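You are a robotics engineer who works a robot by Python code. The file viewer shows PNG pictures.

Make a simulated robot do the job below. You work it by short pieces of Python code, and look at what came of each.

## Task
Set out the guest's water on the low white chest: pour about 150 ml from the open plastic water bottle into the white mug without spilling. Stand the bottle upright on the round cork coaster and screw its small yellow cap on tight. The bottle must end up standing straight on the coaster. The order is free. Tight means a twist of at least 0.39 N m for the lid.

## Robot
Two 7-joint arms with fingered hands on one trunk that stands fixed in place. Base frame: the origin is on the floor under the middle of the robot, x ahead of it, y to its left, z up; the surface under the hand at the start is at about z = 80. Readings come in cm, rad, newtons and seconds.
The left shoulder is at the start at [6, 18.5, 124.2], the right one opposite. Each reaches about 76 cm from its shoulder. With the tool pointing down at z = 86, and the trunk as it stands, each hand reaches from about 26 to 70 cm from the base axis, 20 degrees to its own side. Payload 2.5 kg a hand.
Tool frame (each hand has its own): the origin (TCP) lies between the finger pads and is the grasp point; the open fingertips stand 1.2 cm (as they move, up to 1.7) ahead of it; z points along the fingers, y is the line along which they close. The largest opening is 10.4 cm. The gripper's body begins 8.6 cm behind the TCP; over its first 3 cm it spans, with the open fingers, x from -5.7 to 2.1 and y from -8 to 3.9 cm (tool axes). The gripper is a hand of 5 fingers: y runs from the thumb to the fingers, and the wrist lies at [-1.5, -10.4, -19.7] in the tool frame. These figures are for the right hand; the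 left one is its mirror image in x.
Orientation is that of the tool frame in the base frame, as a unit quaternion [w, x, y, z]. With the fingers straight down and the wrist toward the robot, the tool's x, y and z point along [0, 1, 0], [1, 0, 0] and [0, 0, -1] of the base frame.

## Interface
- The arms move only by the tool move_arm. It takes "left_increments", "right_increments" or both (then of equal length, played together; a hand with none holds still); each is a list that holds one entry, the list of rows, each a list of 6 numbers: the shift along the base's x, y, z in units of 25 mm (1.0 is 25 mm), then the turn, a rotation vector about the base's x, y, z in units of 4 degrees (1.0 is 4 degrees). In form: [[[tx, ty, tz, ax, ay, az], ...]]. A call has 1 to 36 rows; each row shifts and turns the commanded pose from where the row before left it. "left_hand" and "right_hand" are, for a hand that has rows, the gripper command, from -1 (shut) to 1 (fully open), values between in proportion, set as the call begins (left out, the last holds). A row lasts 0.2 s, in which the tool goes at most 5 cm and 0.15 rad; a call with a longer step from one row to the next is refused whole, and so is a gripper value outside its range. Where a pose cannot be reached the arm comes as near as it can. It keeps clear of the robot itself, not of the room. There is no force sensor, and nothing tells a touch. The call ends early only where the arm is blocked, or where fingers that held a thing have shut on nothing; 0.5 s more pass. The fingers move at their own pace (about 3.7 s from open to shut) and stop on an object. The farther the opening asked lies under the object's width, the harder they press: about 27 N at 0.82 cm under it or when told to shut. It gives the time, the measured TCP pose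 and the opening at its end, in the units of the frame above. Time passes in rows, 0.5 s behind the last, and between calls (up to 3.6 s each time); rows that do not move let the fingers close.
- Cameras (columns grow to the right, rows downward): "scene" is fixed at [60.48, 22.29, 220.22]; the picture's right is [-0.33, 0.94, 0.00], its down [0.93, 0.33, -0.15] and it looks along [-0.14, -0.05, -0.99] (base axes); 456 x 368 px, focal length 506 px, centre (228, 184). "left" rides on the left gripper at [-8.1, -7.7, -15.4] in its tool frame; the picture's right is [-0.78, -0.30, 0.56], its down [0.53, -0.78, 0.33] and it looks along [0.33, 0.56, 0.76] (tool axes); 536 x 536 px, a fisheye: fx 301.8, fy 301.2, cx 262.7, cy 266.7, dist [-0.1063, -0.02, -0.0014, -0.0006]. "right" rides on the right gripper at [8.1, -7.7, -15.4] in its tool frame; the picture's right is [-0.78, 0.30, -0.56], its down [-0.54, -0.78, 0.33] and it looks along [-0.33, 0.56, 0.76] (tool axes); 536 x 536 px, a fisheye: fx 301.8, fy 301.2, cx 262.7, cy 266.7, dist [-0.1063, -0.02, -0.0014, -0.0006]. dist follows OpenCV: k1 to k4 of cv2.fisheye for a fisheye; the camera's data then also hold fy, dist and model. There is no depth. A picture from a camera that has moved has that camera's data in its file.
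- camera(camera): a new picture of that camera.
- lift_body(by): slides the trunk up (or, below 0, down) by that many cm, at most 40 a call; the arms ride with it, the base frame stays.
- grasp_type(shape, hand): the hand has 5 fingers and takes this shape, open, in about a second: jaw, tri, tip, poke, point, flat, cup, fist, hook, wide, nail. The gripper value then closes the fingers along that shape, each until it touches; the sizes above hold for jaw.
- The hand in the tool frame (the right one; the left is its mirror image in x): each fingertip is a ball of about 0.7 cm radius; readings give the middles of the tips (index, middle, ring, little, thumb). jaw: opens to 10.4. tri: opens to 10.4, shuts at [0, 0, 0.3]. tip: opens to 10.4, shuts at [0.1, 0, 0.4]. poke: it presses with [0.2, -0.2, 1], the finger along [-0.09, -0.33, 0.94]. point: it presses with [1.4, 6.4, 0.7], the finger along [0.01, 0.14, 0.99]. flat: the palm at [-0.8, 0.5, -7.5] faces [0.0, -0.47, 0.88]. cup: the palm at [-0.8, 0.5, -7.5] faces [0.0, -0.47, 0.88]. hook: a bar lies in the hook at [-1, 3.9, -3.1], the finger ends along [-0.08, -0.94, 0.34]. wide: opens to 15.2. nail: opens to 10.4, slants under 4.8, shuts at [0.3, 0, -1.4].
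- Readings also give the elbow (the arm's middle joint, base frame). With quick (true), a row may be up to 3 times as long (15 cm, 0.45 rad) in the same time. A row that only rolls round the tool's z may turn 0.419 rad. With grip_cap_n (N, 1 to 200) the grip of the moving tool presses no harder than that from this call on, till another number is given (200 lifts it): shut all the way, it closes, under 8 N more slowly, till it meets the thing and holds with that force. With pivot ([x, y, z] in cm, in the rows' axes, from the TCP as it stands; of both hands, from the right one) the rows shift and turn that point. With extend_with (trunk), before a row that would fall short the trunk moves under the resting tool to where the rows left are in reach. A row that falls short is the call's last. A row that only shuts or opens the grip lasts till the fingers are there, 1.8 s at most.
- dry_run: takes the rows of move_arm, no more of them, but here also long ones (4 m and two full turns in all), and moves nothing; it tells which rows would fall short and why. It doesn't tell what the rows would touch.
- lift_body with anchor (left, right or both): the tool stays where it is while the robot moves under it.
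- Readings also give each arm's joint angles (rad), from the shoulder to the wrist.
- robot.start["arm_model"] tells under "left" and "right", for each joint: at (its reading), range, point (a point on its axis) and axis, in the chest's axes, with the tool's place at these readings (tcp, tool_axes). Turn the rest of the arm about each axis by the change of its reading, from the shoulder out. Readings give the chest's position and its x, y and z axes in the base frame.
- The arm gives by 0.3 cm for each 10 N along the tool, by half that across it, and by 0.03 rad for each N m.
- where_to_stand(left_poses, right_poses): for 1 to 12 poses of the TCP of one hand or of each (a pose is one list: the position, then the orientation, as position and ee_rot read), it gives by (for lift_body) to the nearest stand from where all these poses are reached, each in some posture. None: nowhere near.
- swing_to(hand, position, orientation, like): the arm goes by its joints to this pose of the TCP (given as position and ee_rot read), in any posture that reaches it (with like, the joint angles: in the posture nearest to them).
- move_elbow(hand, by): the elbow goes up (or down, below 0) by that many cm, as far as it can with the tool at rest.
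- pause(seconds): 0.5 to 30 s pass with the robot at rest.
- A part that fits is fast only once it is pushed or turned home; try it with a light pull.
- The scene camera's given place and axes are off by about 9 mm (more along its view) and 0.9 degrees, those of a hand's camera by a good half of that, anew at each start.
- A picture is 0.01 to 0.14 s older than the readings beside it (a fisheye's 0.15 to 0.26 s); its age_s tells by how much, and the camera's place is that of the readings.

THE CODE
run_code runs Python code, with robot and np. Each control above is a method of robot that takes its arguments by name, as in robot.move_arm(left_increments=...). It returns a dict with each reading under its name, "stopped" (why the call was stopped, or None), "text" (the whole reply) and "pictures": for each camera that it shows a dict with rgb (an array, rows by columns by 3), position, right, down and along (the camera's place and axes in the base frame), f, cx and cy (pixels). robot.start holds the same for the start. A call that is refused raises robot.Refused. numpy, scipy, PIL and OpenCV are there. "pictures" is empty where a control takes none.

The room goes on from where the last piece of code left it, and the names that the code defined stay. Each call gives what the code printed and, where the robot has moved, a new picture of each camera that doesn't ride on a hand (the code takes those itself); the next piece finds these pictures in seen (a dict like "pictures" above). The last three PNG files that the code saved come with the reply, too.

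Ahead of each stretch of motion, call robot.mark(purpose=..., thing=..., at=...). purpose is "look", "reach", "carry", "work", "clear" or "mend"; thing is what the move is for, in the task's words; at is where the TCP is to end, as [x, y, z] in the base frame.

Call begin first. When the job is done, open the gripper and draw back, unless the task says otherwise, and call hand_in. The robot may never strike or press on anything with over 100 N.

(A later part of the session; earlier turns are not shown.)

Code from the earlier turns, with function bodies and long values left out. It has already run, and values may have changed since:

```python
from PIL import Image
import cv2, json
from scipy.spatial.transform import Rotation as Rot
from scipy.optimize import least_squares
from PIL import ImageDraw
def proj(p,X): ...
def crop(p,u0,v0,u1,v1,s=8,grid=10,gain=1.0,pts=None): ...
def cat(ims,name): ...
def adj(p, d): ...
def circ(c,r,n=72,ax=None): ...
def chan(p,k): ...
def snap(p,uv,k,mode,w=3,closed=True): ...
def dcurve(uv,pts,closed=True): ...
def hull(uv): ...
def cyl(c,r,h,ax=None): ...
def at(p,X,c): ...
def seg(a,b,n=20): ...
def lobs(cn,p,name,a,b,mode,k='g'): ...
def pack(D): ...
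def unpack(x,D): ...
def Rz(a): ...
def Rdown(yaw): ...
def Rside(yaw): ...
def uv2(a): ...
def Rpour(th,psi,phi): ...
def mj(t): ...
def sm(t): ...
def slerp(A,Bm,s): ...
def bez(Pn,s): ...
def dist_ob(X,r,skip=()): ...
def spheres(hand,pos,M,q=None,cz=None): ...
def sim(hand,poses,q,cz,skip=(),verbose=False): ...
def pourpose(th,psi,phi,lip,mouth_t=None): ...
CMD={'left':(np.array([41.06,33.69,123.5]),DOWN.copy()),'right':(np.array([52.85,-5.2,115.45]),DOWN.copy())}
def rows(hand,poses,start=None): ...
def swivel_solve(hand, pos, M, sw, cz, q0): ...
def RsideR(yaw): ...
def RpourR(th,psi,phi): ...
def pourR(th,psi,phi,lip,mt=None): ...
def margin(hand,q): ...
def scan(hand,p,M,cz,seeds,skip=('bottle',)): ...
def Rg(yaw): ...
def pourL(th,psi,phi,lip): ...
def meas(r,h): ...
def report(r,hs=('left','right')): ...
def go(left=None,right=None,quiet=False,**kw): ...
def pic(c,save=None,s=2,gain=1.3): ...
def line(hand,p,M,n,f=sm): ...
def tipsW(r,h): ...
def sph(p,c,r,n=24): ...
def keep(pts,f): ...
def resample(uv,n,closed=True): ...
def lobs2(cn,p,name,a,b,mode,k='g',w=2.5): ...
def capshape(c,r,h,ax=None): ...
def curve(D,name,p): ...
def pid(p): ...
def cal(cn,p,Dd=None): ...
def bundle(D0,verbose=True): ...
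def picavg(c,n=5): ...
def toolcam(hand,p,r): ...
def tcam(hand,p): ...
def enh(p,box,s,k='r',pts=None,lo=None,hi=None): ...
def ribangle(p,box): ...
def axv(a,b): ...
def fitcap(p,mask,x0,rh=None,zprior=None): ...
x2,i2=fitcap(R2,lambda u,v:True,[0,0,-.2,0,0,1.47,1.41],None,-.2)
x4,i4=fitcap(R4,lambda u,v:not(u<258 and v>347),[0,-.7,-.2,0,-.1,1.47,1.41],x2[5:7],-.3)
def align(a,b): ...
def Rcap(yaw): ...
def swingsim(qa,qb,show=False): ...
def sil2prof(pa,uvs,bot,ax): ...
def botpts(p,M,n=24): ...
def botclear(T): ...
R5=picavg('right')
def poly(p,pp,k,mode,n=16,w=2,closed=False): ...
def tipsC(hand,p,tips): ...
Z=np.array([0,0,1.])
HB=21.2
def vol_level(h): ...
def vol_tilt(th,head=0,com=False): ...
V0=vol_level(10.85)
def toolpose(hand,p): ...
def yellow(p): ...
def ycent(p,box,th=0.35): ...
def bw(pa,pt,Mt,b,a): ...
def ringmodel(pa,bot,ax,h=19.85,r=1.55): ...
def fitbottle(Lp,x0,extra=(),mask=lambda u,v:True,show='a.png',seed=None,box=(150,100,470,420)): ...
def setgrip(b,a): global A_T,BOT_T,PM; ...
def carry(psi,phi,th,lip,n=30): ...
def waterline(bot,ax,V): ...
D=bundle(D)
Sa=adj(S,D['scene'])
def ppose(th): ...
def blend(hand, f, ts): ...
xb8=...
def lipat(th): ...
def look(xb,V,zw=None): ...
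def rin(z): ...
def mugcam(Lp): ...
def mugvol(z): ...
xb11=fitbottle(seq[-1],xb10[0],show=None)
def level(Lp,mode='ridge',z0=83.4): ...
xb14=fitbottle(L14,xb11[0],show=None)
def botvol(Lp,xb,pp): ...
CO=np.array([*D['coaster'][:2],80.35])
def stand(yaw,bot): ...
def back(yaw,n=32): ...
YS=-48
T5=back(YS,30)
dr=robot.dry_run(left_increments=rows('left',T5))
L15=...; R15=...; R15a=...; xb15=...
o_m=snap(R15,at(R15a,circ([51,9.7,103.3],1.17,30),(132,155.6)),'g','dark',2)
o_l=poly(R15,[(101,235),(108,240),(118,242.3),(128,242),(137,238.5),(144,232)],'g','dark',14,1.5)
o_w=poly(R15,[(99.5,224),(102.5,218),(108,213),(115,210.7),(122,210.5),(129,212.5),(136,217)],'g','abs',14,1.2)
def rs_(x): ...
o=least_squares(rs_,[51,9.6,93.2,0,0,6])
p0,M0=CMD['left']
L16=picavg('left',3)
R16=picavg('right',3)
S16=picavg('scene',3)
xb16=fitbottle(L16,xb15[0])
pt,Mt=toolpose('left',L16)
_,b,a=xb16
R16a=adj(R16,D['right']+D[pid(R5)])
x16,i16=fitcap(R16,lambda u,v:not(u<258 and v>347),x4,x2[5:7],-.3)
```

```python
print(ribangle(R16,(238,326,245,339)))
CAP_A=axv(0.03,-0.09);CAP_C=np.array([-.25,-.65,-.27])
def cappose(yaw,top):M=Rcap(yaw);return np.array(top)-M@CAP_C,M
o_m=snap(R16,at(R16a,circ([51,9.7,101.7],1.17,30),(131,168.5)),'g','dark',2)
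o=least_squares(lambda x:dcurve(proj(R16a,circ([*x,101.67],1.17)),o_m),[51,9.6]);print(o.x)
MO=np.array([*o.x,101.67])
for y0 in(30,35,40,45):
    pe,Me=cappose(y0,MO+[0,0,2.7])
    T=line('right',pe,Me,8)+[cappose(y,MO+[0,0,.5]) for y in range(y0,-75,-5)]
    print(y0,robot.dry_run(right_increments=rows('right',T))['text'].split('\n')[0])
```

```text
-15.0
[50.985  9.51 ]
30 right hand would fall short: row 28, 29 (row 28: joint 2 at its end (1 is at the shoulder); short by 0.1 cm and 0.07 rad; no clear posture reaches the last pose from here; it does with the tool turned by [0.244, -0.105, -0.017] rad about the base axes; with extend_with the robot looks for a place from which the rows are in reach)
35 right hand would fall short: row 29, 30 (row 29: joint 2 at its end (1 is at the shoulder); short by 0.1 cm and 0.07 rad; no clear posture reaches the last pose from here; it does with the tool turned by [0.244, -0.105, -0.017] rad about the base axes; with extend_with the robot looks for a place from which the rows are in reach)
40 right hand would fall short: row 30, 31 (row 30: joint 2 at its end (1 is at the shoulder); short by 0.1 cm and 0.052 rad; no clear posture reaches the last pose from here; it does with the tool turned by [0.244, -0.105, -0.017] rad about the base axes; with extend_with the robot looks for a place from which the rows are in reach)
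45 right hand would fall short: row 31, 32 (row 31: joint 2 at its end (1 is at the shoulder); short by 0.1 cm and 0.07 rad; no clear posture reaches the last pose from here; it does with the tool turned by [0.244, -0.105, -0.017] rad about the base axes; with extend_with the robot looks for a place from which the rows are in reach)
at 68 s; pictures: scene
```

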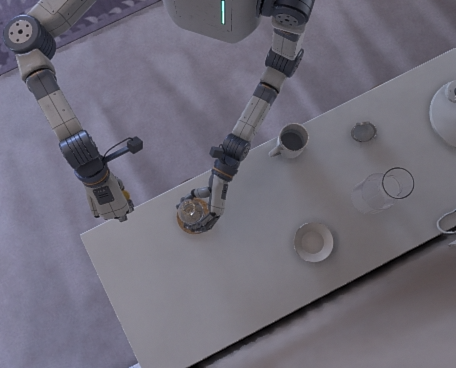

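```python
CAP_A=axv(0.02,-0.06)
pe,Me=cappose(45,MO+[0,0,2.6]);p0,M0=CMD['right']
T=[(bez([p0,(p0+pe)/2+[0,3,1.2],pe],sm(t)),slerp(M0,Me,sm(t))) for t in np.linspace(0,1,11)[1:]]
dr=robot.dry_run(right_increments=rows('right',T));print(dr['text'].split('\n')[0])
if 'every row' in dr['text']:
    robot.mark(purpose='carry',thing='small yellow cap onto the bottle',at=[float(x) for x in cappose(45,MO+[0,0,.5])[0]])
    r18=go(right=T);report(r18,['left']);print([l for l in r18['text'].split('\n') if 'allow' in l])
    L17=picavg('left',3);R17=picavg('right',3)
    crop(L17,290,30,460,210,6,gain=1.4).save('a.png');crop(R17,195,270,315,390,8,gain=1.6).save('b.png')
```

```text
every row is in reach
t 70.8 stopped None chest [-0.06, -0.18, 124.19]
right [ 51.2   10.11 103.95] err [-0.052 -0.029 -0.017] rot err deg [ 0.065 -0.108  0.183] open 1.91 
  q [1.501, 0.14, -1.466, 1.269, -1.855, 1.082, -2.761] elbow [32.95, -20.52, 122.49] 
  tips [[0.87, 0.99, 0.44], [-0.92, 1.21, 0.43], [-2.51, -0.32, -6.57], [-3.69, -0.51, -7.15], [-0.07, -2.67, 0.31]]
t 70.8 stopped None chest [-0.06, -0.18, 124.19]
left [52.52  7.92 89.07] err [0.112 0.099 0.473] rot err deg [ 0.282 -0.458 -0.22 ] open 3.9 
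  q [-0.056, 0.068, -0.192, 1.555, -0.154, -0.127, 1.503] elbow [6.42, 19.92, 97.15] 
  tips [[-0.67, 2.34, 0.34], [1.26, 2.59, 0.28], [2.79, 2.98, -0.09], [4.27, 2.97, -1.32], [-0.28, -2.86, 0.19]]
["right joints allow a turn about the tool's z of: [1.396, 0.0]"]
at 71 s; pictures: scene, a.png, b.png
```

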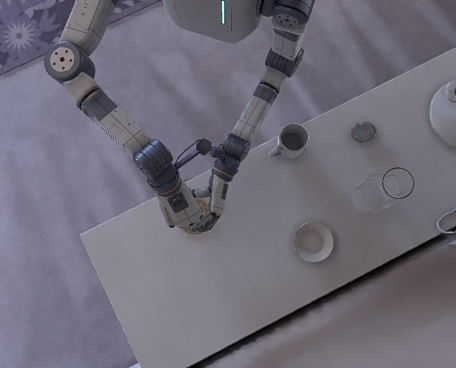

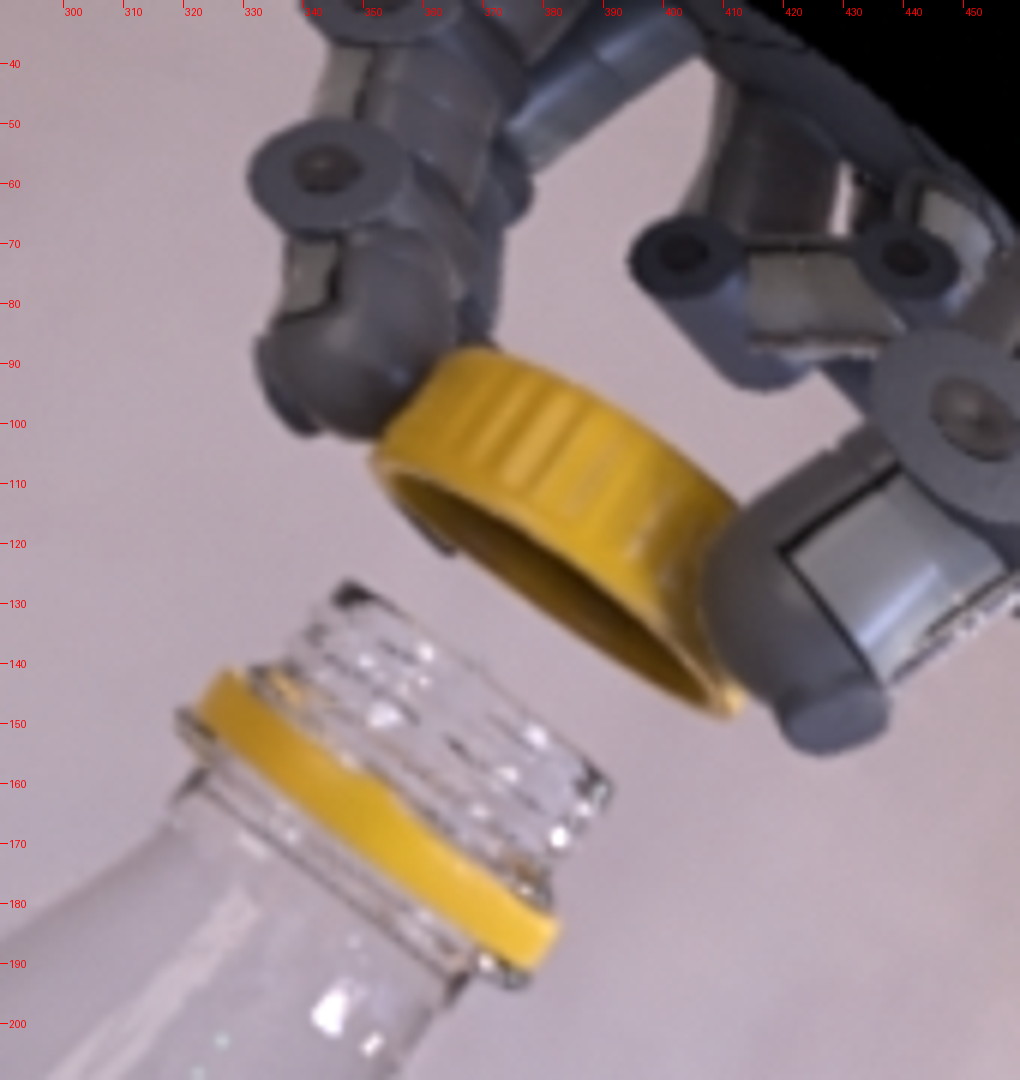

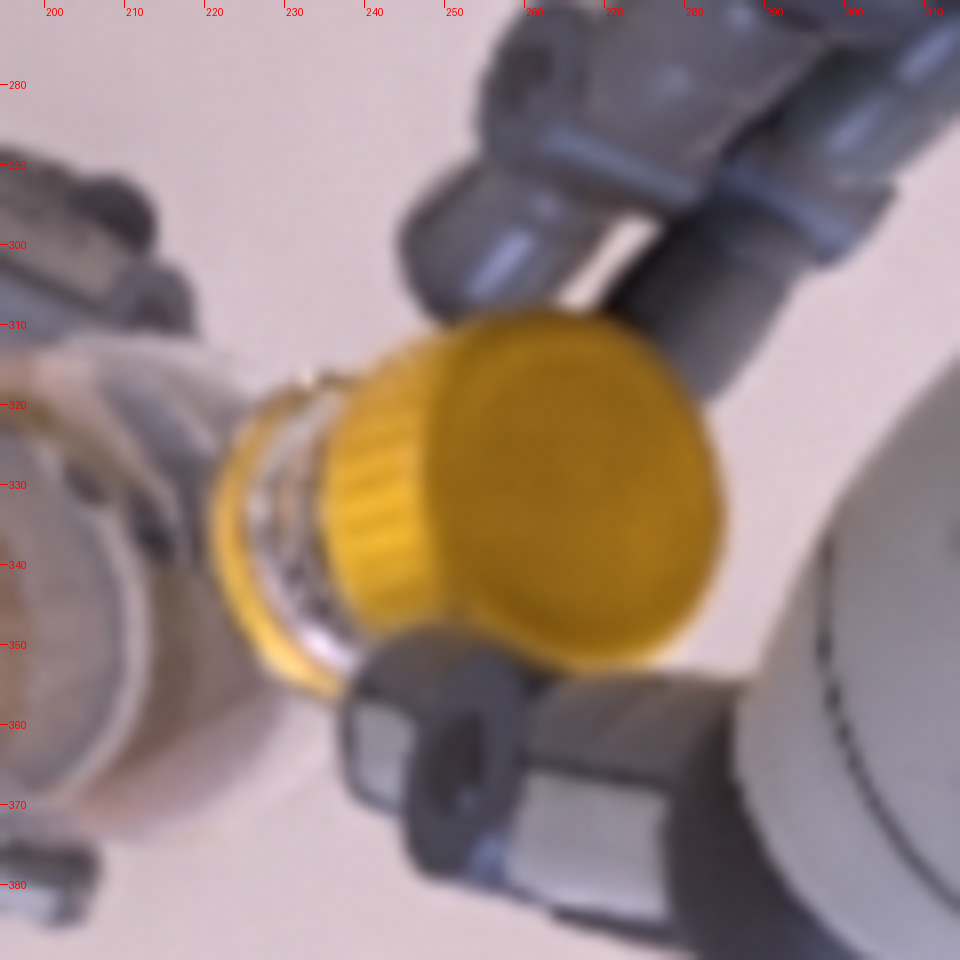

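```python
L17a=adj(L17,D['left']);R17a=adj(R17,D['right'])
def ysnap(p,pp,n,w=1.5):
    q=dict(p);Y=yellow(p)*255;q['rgb']=np.repeat(Y[...,None],3,2);return snap(q,resample(np.array(pp,float),n,False),'g','abs',w,False)
cL=np.vstack([ysnap(L17,[(351,106),(356,112.5),(366,121.5),(380,132),(395,142),(405,147.5),(412,149)],18),ysnap(L17,[(353,101),(363,89.5),(369,87.2),(380,90.5),(392,96.5),(404,105),(412,113)],18)])
nL=poly(L17,[(355,107),(362,108.7),(375,115),(390,125),(402,135),(409,143)],'b','bright',14,1.5)
cR=np.vstack([ysnap(R17,[(240,347),(236.5,340),(235,331),(236.5,322),(241,315),(248,311),(260,308),(270,309.5),(278,315),(283,324),(285,334),(283,344),(277,351)],30)])
gL=np.vstack([ysnap(L17,[(322.5,148),(327.5,141.5)],4),ysnap(L17,[(378.5,190.5),(382.5,184.5)],4),ysnap(L17,[(324,151),(335,160),(350,172),(365,183),(376,190)],12)])
gR=ysnap(R17,[(231,318.5),(225,323),(221.5,330),(221,338),(223.5,346),(229,353),(236,356.5)],16)
def unitax(a,b):v=np.array([a,b,1.]);return v/np.linalg.norm(v)
def mdl(x):
    a=unitax(*x[3:5]);Rr=dict(R17a);Rr['position']=R17a['position']+x[11:14]
    cs=capshape(x[:3],x[5],x[6],a);rg=cyl(x[7:10],x[10],0.42)
    return hull(proj(L17a,cs)),proj(L17a,circ(x[:3]-x[6]*a,x[5]-.06,72,a)),hull(proj(Rr,cs)),hull(proj(L17a,rg)),hull(proj(Rr,rg))
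def rs_(x):
    return np.concatenate([dcurve(m,o)/.5 for m,o in zip(mdl(x),(cL,nL,cR,gL,gR))]+[x[11:14]/.15])
o=least_squares(rs_,[*(MO+[0,0,2.6]),0,0,1.53,1.3,*(MO-[0,0,1.2]),1.53,0,0,0],loss='soft_l1');xc=o.x
print(xc,np.degrees(xc[3:5]),np.sqrt(np.diag(np.linalg.inv(o.jac.T@o.jac))),np.std(o.fun))
a=unitax(*xc[3:5]);print('cap bottom',xc[:3]-xc[6]*a,'ring top',xc[7:10])
m=mdl(xc);crop(L17,305,70,435,205,8,gain=1.4,pts=np.vstack([m[0],m[1][::2],m[3]])).save('a.png');crop(R17,210,295,300,370,10,gain=1.6,pts=np.vstack([m[2],m[4]])).save('b.png')
p,M=CMD['right'];print(M.T@(xc[:3]-p),M.T@a)
```

```text
[ 50.88    9.662 103.868   0.049   0.053   1.566   1.24   50.892   9.554 100.558   1.508  -0.114   0.087   0.012] [2.826 3.01 ] [0.139 0.017 0.029 0.004 0.006 0.015 0.017 0.161 0.018 0.016 0.021 0.107 0.015 0.15 ] 0.85041954323222
cap bottom [ 50.819   9.597 102.631] ring top [ 50.892   9.554 100.558]
[-0.077 -0.593  0.133] [ 0.022  0.012 -1.   ]
at 71 s; pictures: a.png, b.png
```

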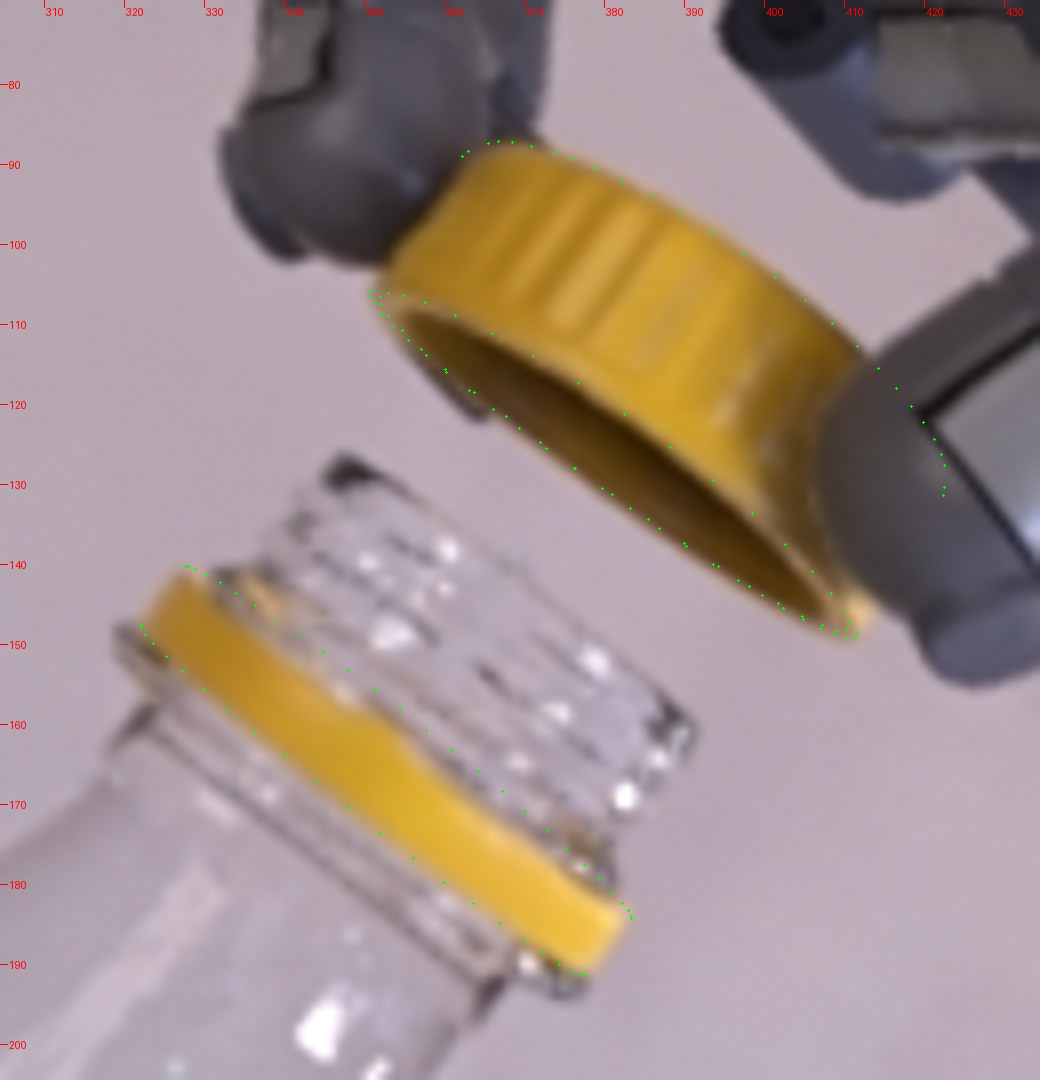

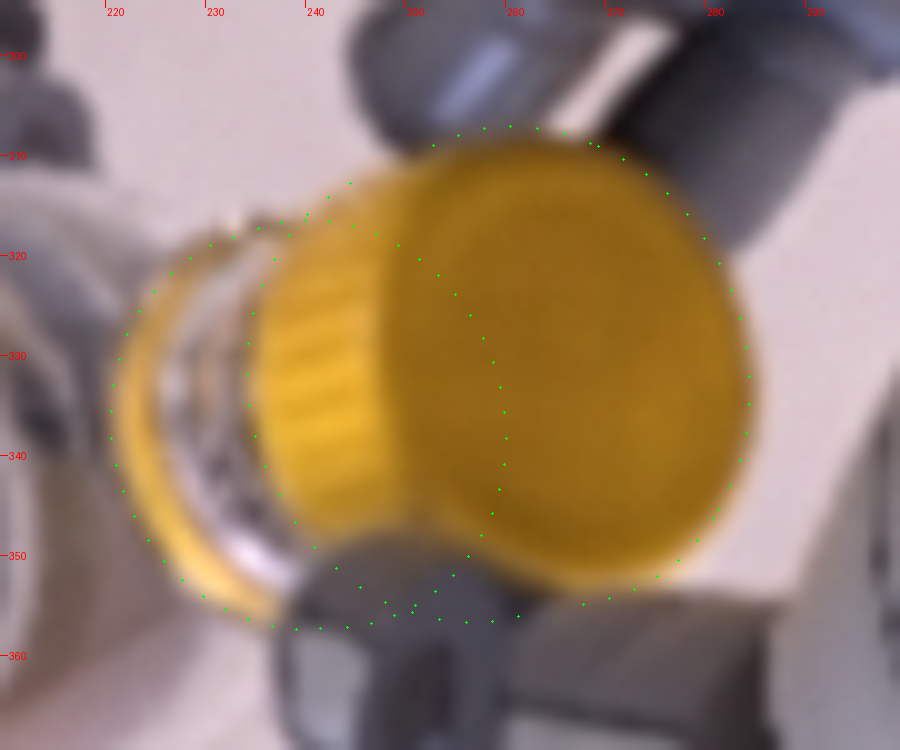

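```python
CAP_A=axv(0.018,0.01);CAP_C=np.array([-.2,-.62,.133])
p,M=CMD['right'];top_now=p+M@CAP_C;OFF=top_now-xc[:3];print(OFF)
AX=xc[7:9]+OFF[:2]
pe,Me=cappose(45,[*AX,102.2]);pm,_=cappose(45,[*AX,103.3])
T=[(bez([p,pm,pe],sm(t)),slerp(M,Me,sm(t*1.8))) for t in np.linspace(0,1,8)[1:]]
dr=robot.dry_run(right_increments=rows('right',T));print(dr['text'].split('\n')[0])
def upright(Lp,c,s=110,W=7.0,H=5.0,pts=None):
    # view of the neck from the left camera, resampled on an upright plane through c
    pa=adj(Lp,D['left']);d=np.array(c)-pa['position'];d[2]=0;d/=np.linalg.norm(d);e=np.cross(d,Z)
    uu,vv=np.meshgrid(np.arange(-W/2,W/2,1/s),np.arange(H/2,-H/2,-1/s))
    uv=proj(pa,np.array(c)+uu.reshape(-1,1)*e+vv.reshape(-1,1)*Z).astype(np.float32)
    im=cv2.remap(np.clip(Lp['rgb']*1.4,0,255).astype(np.uint8),uv[:,0].reshape(uu.shape),uv[:,1].reshape(uu.shape),cv2.INTER_CUBIC)
    im=Image.fromarray(im);dd=ImageDraw.Draw(im)
    for z in np.arange(np.ceil((c[2]-H/2)*2)/2,c[2]+H/2,.5):
        y=(c[2]+H/2-z)*s;dd.line([0,y,12,y],fill='red');dd.text((14,y-5),f'{z:.1f}',fill='red');dd.line([W*s/2-3,y,W*s/2+3,y],fill='red')
    return im
NC=[50.89,9.55,101.5]
if 'every row' in dr['text']:
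    r19=go(right=T);report(r19,['left'])
    L18=picavg('left',2);R18=picavg('right',2)
    print(toolpose('right',R17)[0]-p,toolpose('right',R18)[0]-CMD['right'][0])
    cat([upright(L17,NC,100),upright(L18,NC,100)],'a.png');crop(R18,195,270,315,390,8,gain=1.6).save('b.png')
```

```text
[ 0.068 -0.106 -0.001]
every row is in reach
t 72.5 stopped None chest [-0.11, -0.07, 124.26]
right [ 51.16  10.13 102.8 ] err [-0.098  0.104  0.457] rot err deg [ 0.4   -0.218  0.33 ] open 2.01 
  q [1.459, 0.197, -1.482, 1.36, -1.939, 0.991, -2.702] elbow [32.62, -21.85, 121.24] 
  tips [[0.95, 0.89, 0.41], [-1.06, 1.06, 0.28], [-2.51, -0.32, -6.57], [-3.69, -0.51, -7.15], [0.11, -2.82, 0.26]]
t 72.5 stopped None chest [-0.11, -0.07, 124.26]
left [52.52  7.93 89.07] err [0.112 0.109 0.473] rot err deg [ 0.22  -0.435 -0.136] open 3.9 
  q [-0.054, 0.07, -0.192, 1.553, -0.152, -0.127, 1.503] elbow [6.47, 20.1, 97.37] 
  tips [[-0.67, 2.34, 0.34], [1.26, 2.59, 0.28], [2.79, 2.98, -0.09], [4.27, 2.97, -1.32], [-0.28, -2.86, 0.19]]
[ 0.003  0.035 -0.101] [0.067 0.13  0.505]
at 73 s; pictures: scene, a.png, b.png
```

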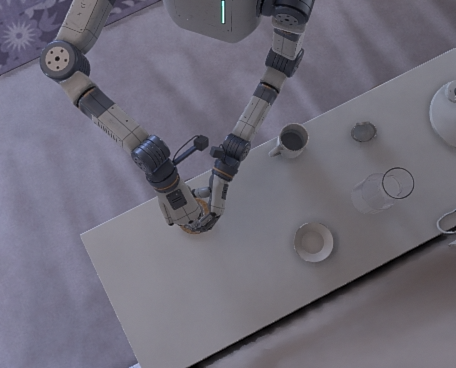

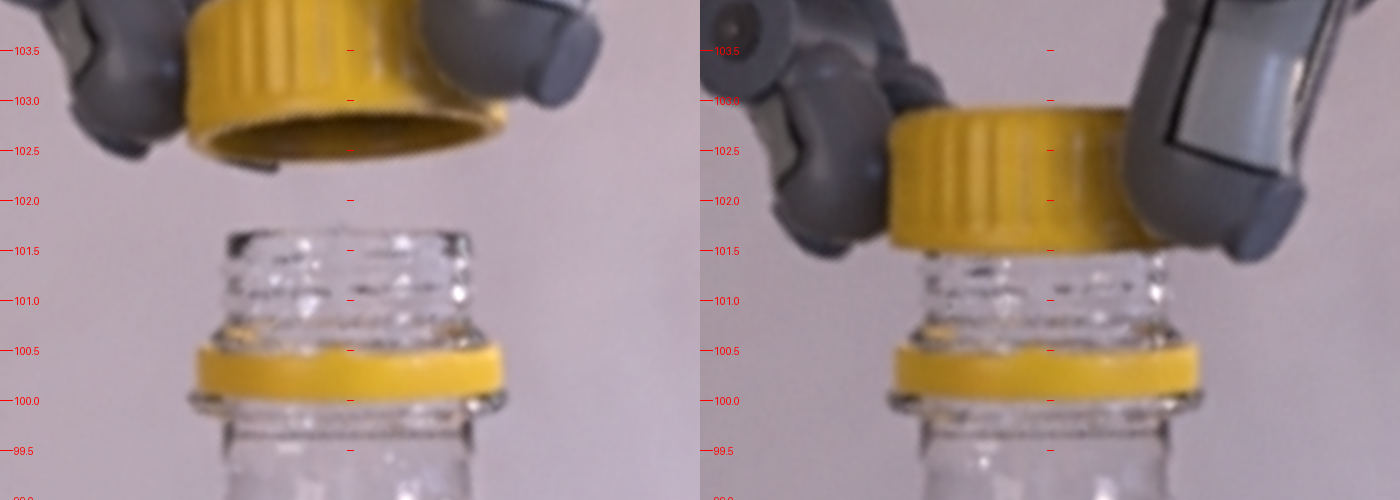

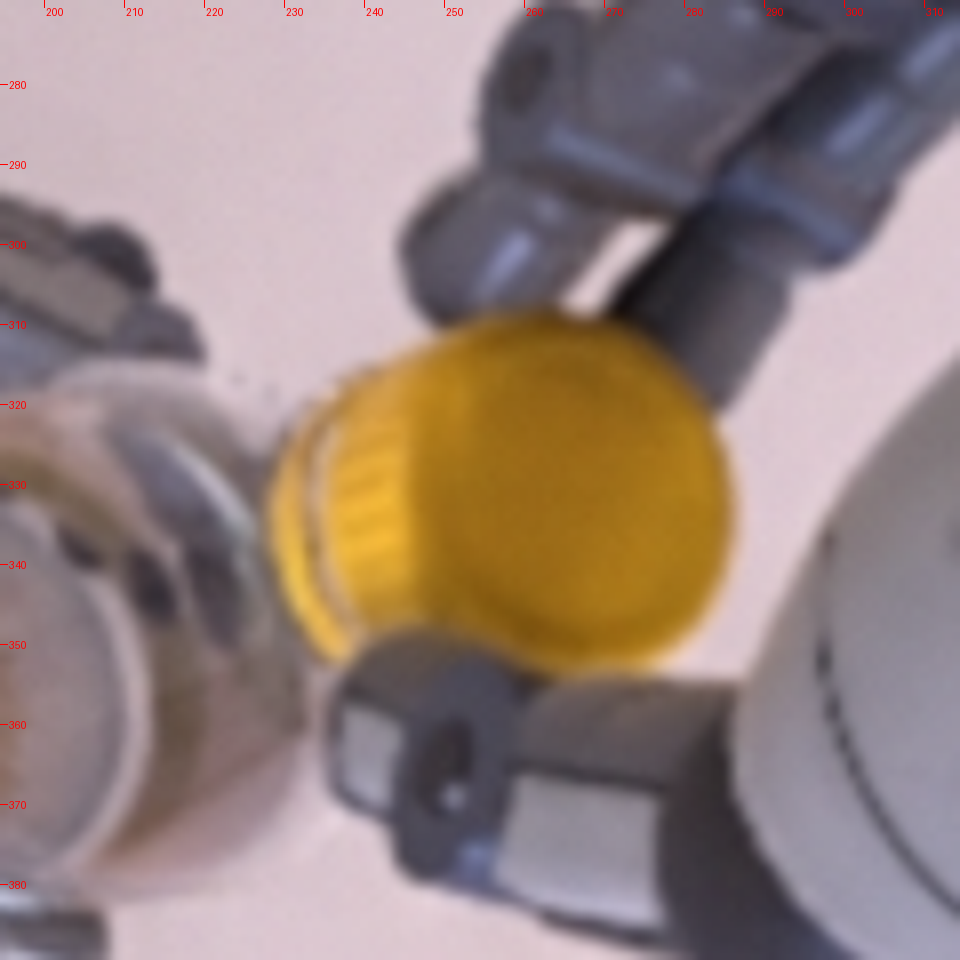

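```python
R18a=adj(R18,D['right']);R18a['position']=R18a['position']+xc[11:14]
cR2=ysnap(R18,[(241,347),(237.5,340),(236,331),(237.5,322),(242,315),(248,311),(260,308),(270,309.5),(279,315),(284,324),(286,334),(284,344),(278,351)],30,1.2)
gR2=ysnap(R18,[(236,319),(231,324),(228.5,330),(228,337),(230.5,345),(235,351.5)],14,1.2)
oc=least_squares(lambda x:dcurve(hull(proj(R18a,capshape([*x,102.76],xc[5],xc[6]))),cR2),[50.9,9.55]);og=least_squares(lambda x:dcurve(hull(proj(R18a,cyl([*x,100.56],xc[10],.42))),gR2),[50.9,9.55])
print(oc.x,og.x)
crop(R18,215,295,300,370,12,gain=1.6,pts=np.vstack([hull(proj(R18a,capshape([*oc.x,102.76],xc[5],xc[6]))),hull(proj(R18a,cyl([*og.x,100.56],xc[10],.42)))])).save('a.png')
upright(L16,NC,220,4.5,4).save('b.png')
```

```text
[51.066  9.6  ] [51.134  9.582]
at 73 s; pictures: a.png, b.png
```

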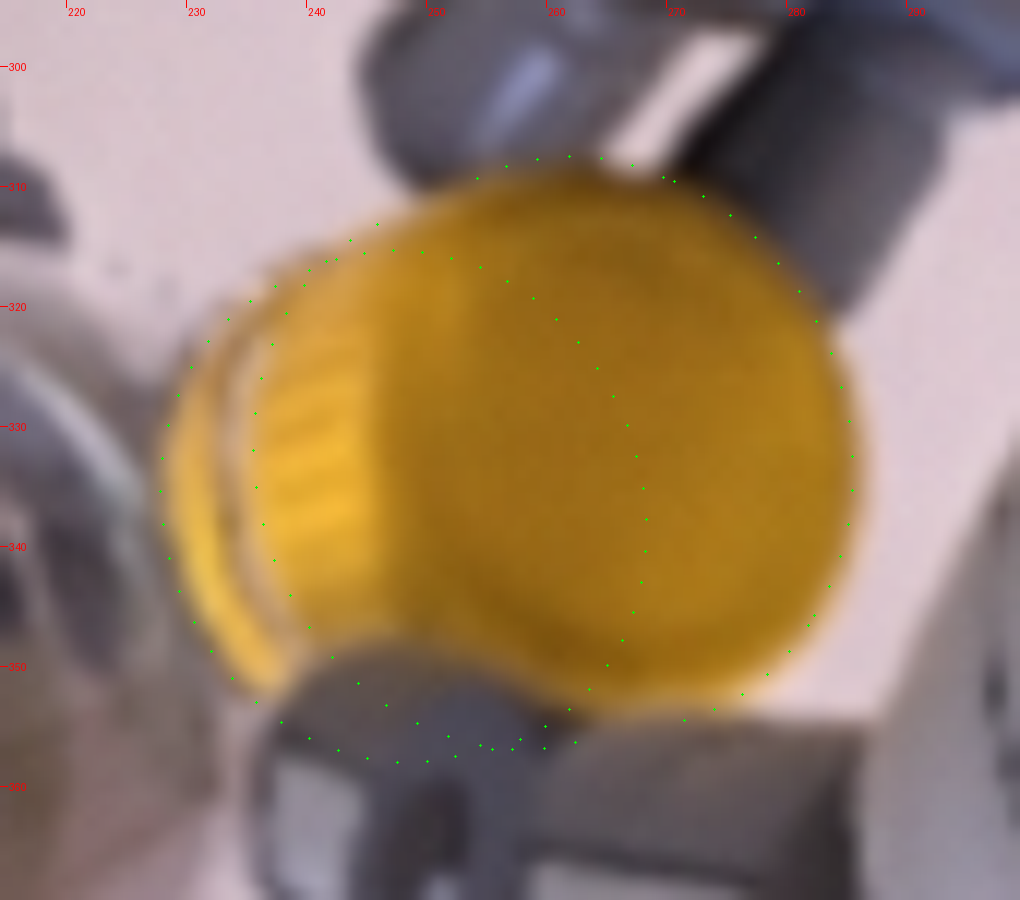

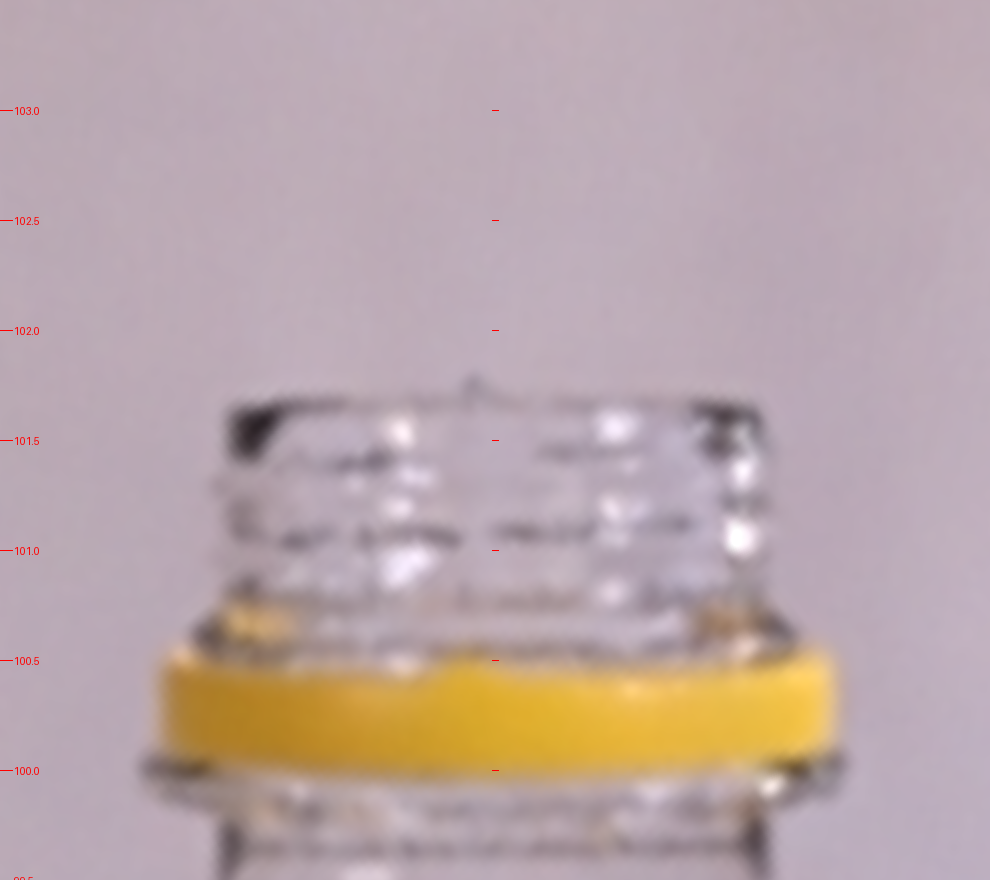

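```python
AX=AX+[0.05,0.03]
def stroke(y0,y1,z0,z1,n):return [cappose(y0+(y1-y0)*s,[*AX,z0+(z1-z0)*s]) for s in trap(n)]
def trap(n):
    v=np.minimum(1,np.minimum(np.arange(1,n+1),np.arange(n,0,-1))/2.5);return np.cumsum(v)/v.sum()
T=stroke(45,-52,102.4,102.3,14)
dr=robot.dry_run(right_increments=rows('right',T));print(dr['text'].split('\n')[0])
def capcheck(prev):
    Lp=picavg('left',1);Rp=picavg('right',1)
    pp,MM=toolpose('right',Rp);print('cam-based err',pp-CMD['right'][0],np.degrees(Rot.from_matrix(MM@CMD['right'][1].T).as_rotvec()))
    cat([upright(prev,NC,100),upright(Lp,NC,100)],'a.png');cat([crop(Rp,195,270,315,390,6,gain=1.6),crop(Lp,140,40,470,420,2,grid=50,gain=1.4)],'b.png');return Lp,Rp
if 'every row' in dr['text']:
    robot.mark(purpose='work',thing='screw the small yellow cap on',at=[float(x) for x in T[-1][0]])
    r20=go(right=T);report(r20,['left'])
    L19,R19=capcheck(L18)
```

```text
every row is in reach
t 75.7 stopped None chest [-0.11, 0.06, 124.19]
right [ 51.57   9.05 102.43] err [ 0.023 -0.063 -0.013] rot err deg [-0.028  0.007  0.066] open 1.83 
  q [1.503, -0.412, -1.553, 0.684, -2.258, 1.801, -1.201] elbow [29.83, -5.82, 122.5] 
  tips [[0.82, 1.05, 0.44], [-0.94, 1.17, 0.36], [-2.51, -0.32, -6.57], [-3.69, -0.51, -7.15], [-0.13, -2.74, 0.37]]
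t 75.7 stopped None chest [-0.11, 0.06, 124.19]
left [52.4   7.91 89.  ] err [-0.008  0.089  0.403] rot err deg [ 0.217 -0.604 -0.237] open 3.87 
  q [-0.058, 0.068, -0.19, 1.559, -0.154, -0.126, 1.503] elbow [6.16, 20.21, 97.15] 
  tips [[-0.67, 2.34, 0.34], [1.26, 2.59, 0.28], [2.79, 2.98, -0.09], [4.27, 2.97, -1.32], [-0.28, -2.86, 0.19]]
cam-based err [-0.107 -0.078 -0.03 ] [-0.148  0.097  0.053]
at 76 s; pictures: scene, a.png, b.png
```

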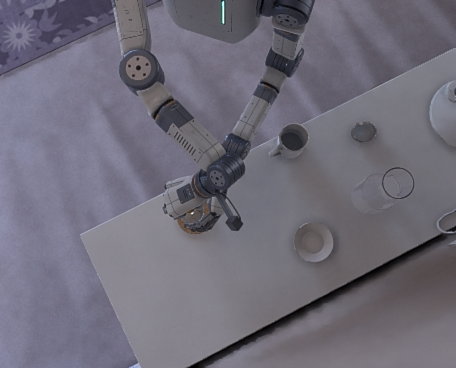

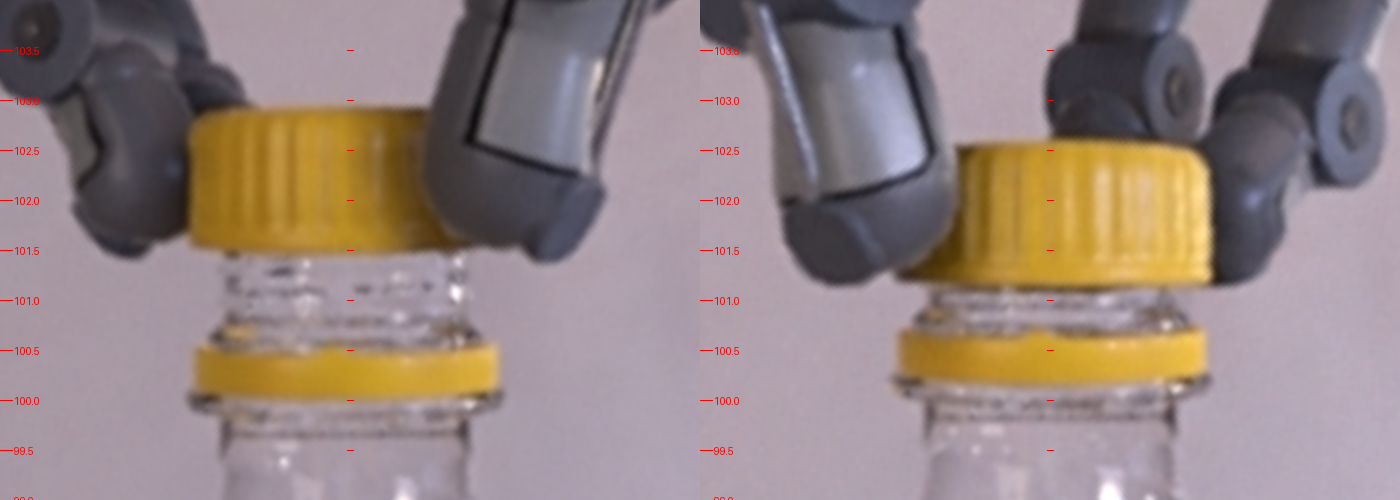

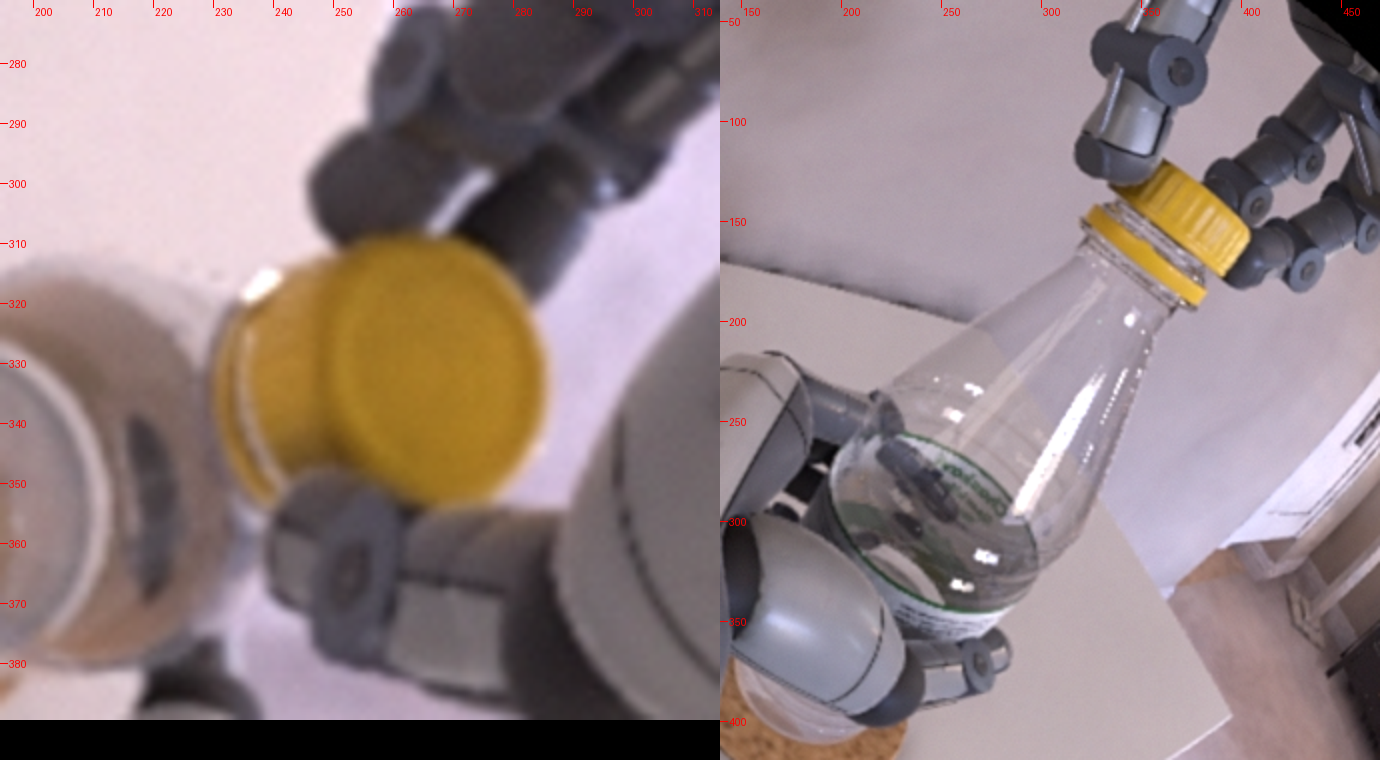

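```python
LREF={k:L18[k] for k in('position','right','down','along')}
_up=upright
def upright(Lp,c,*a,**k):return _up({**Lp,**LREF},c,*a,**k)
r21=go(right=[cappose(-52,[*AX,z]) for z in(102.15,101.98)])
L20,R20=capcheck(L19)
```

```text
t 76.3 stopped None chest [-0.15, 0.06, 124.2]
right [ 51.52   9.   102.37] err [-0.027 -0.113  0.247] rot err deg [-0.063 -0.247  0.173] open 1.83 
  q [1.501, -0.412, -1.557, 0.684, -2.26, 1.798, -1.199] elbow [29.92, -5.6, 122.65] 
  tips [[0.82, 1.05, 0.44], [-0.94, 1.17, 0.36], [-2.51, -0.32, -6.57], [-3.69, -0.51, -7.15], [-0.13, -2.74, 0.37]]
cam-based err [ 0.028 -0.027  0.08 ] [-0.131 -0.147  0.203]
at 76 s; pictures: scene, a.png, b.png
```

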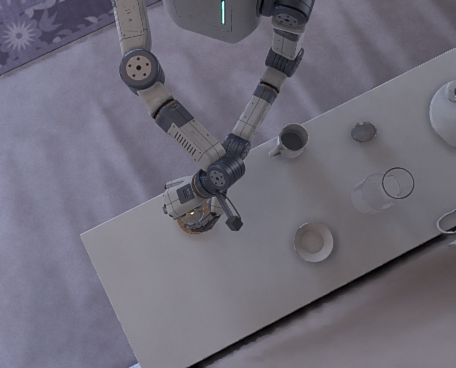

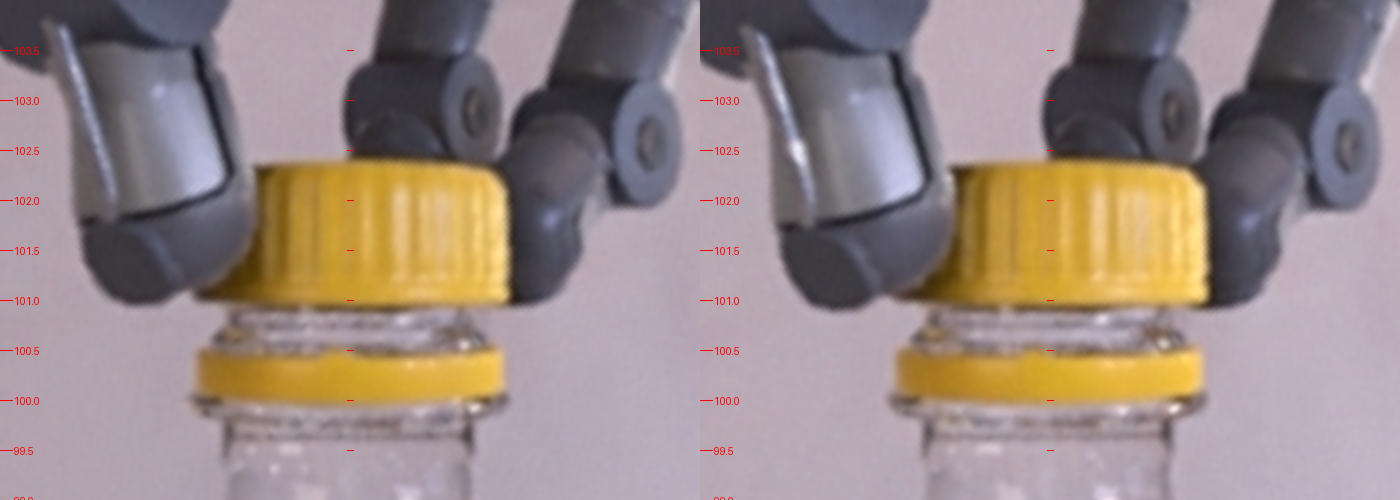

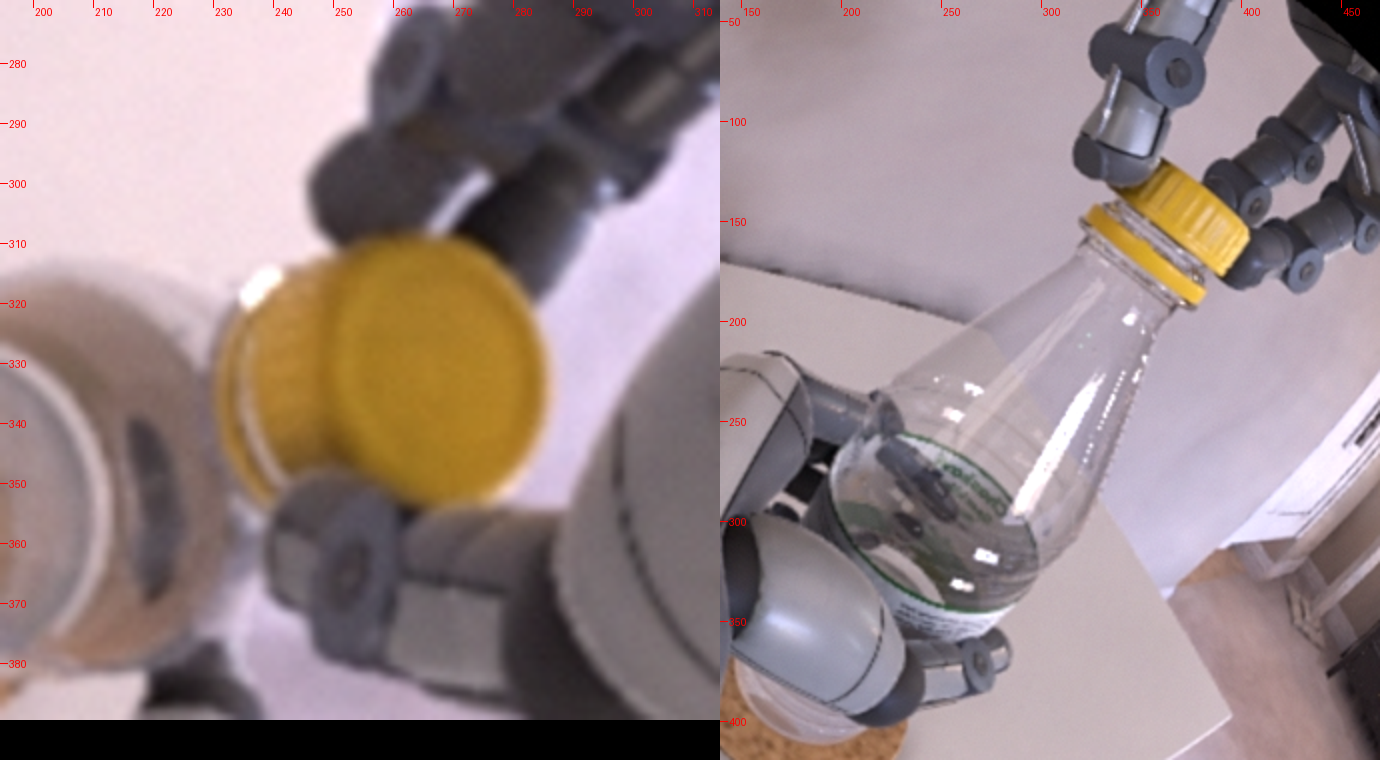

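```python
CAP_A=axv(0,0);CAP_C=np.array([-0.05,0.03,.133])
Y0,Y1=45,-50
def backstroke(z,y1=None):
    y1=Y1 if y1 is None else y1
    return [CMD['right']]+[cappose(y1,[*AX,z])]+stroke(y1,Y0,z,z,13)
T=backstroke(102.25,-52)
dr=robot.dry_run(right_increments=rows('right',T+stroke(Y0,Y1,102.2,102.1,14)));print(dr['text'].split('\n')[0],np.linalg.norm(np.array(rows('right',T)[0])[:,3:],axis=1).max()*4)
if 'every row' in dr['text']:
    r22=go(right=T,right_hand=-0.15)
    L21,R21=capcheck(L20)
```

```text
right hand would fall short: row 2 (row 2: joint 2 at its end (1 is at the shoulder); short by 0.5 cm and 0.017 rad; another posture of the arm reaches the last pose; with extend_with the robot looks for a place from which the rows are in reach) 8.508771929824563
at 76 s; pictures: scene
```

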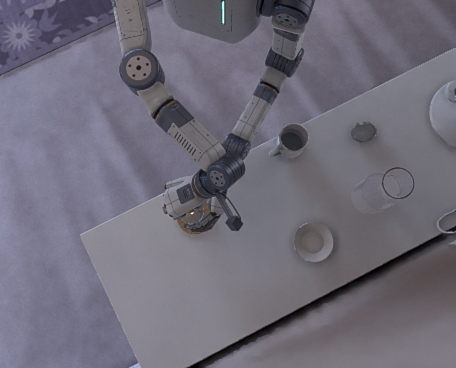

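```python
Y0,Y1=45,-45
T=stroke(-52,Y0,102.25,102.25,13)
T=[(p+M@(np.array([.15,.65,0])*w),M) for (p,M),w in zip(T,[.6,.2]+[0]*11)]
T=[CMD['right']]+T
dr=robot.dry_run(right_increments=rows('right',T+stroke(Y0,Y1,102.2,102.1,13)));print(dr['text'].split('\n')[0])
if 'every row' in dr['text']:
    r22=go(right=T,right_hand=-0.13)
    L21,R21=capcheck(L20)
```

```text
every row is in reach
t 80.4 stopped None chest [-0.14, 0.06, 124.19]
right [ 50.93   9.44 102.45] err [-0.024 -0.053  0.067] rot err deg [-0.026 -0.362  0.078] open 4.63 
  q [1.504, 0.208, -1.557, 1.386, -1.918, 0.967, -2.665] elbow [32.75, -21.94, 122.5] 
  tips [[0.9, 3.03, 0.44], [-0.89, 3.05, 0.35], [-2.48, -0.67, -5.54], [-3.67, -0.79, -6.23], [-0.05, -3.04, 0.35]]
cam-based err [0.114 0.092 0.013] [ 0.018 -0.331  0.251]
at 80 s; pictures: scene, a.png, b.png
```

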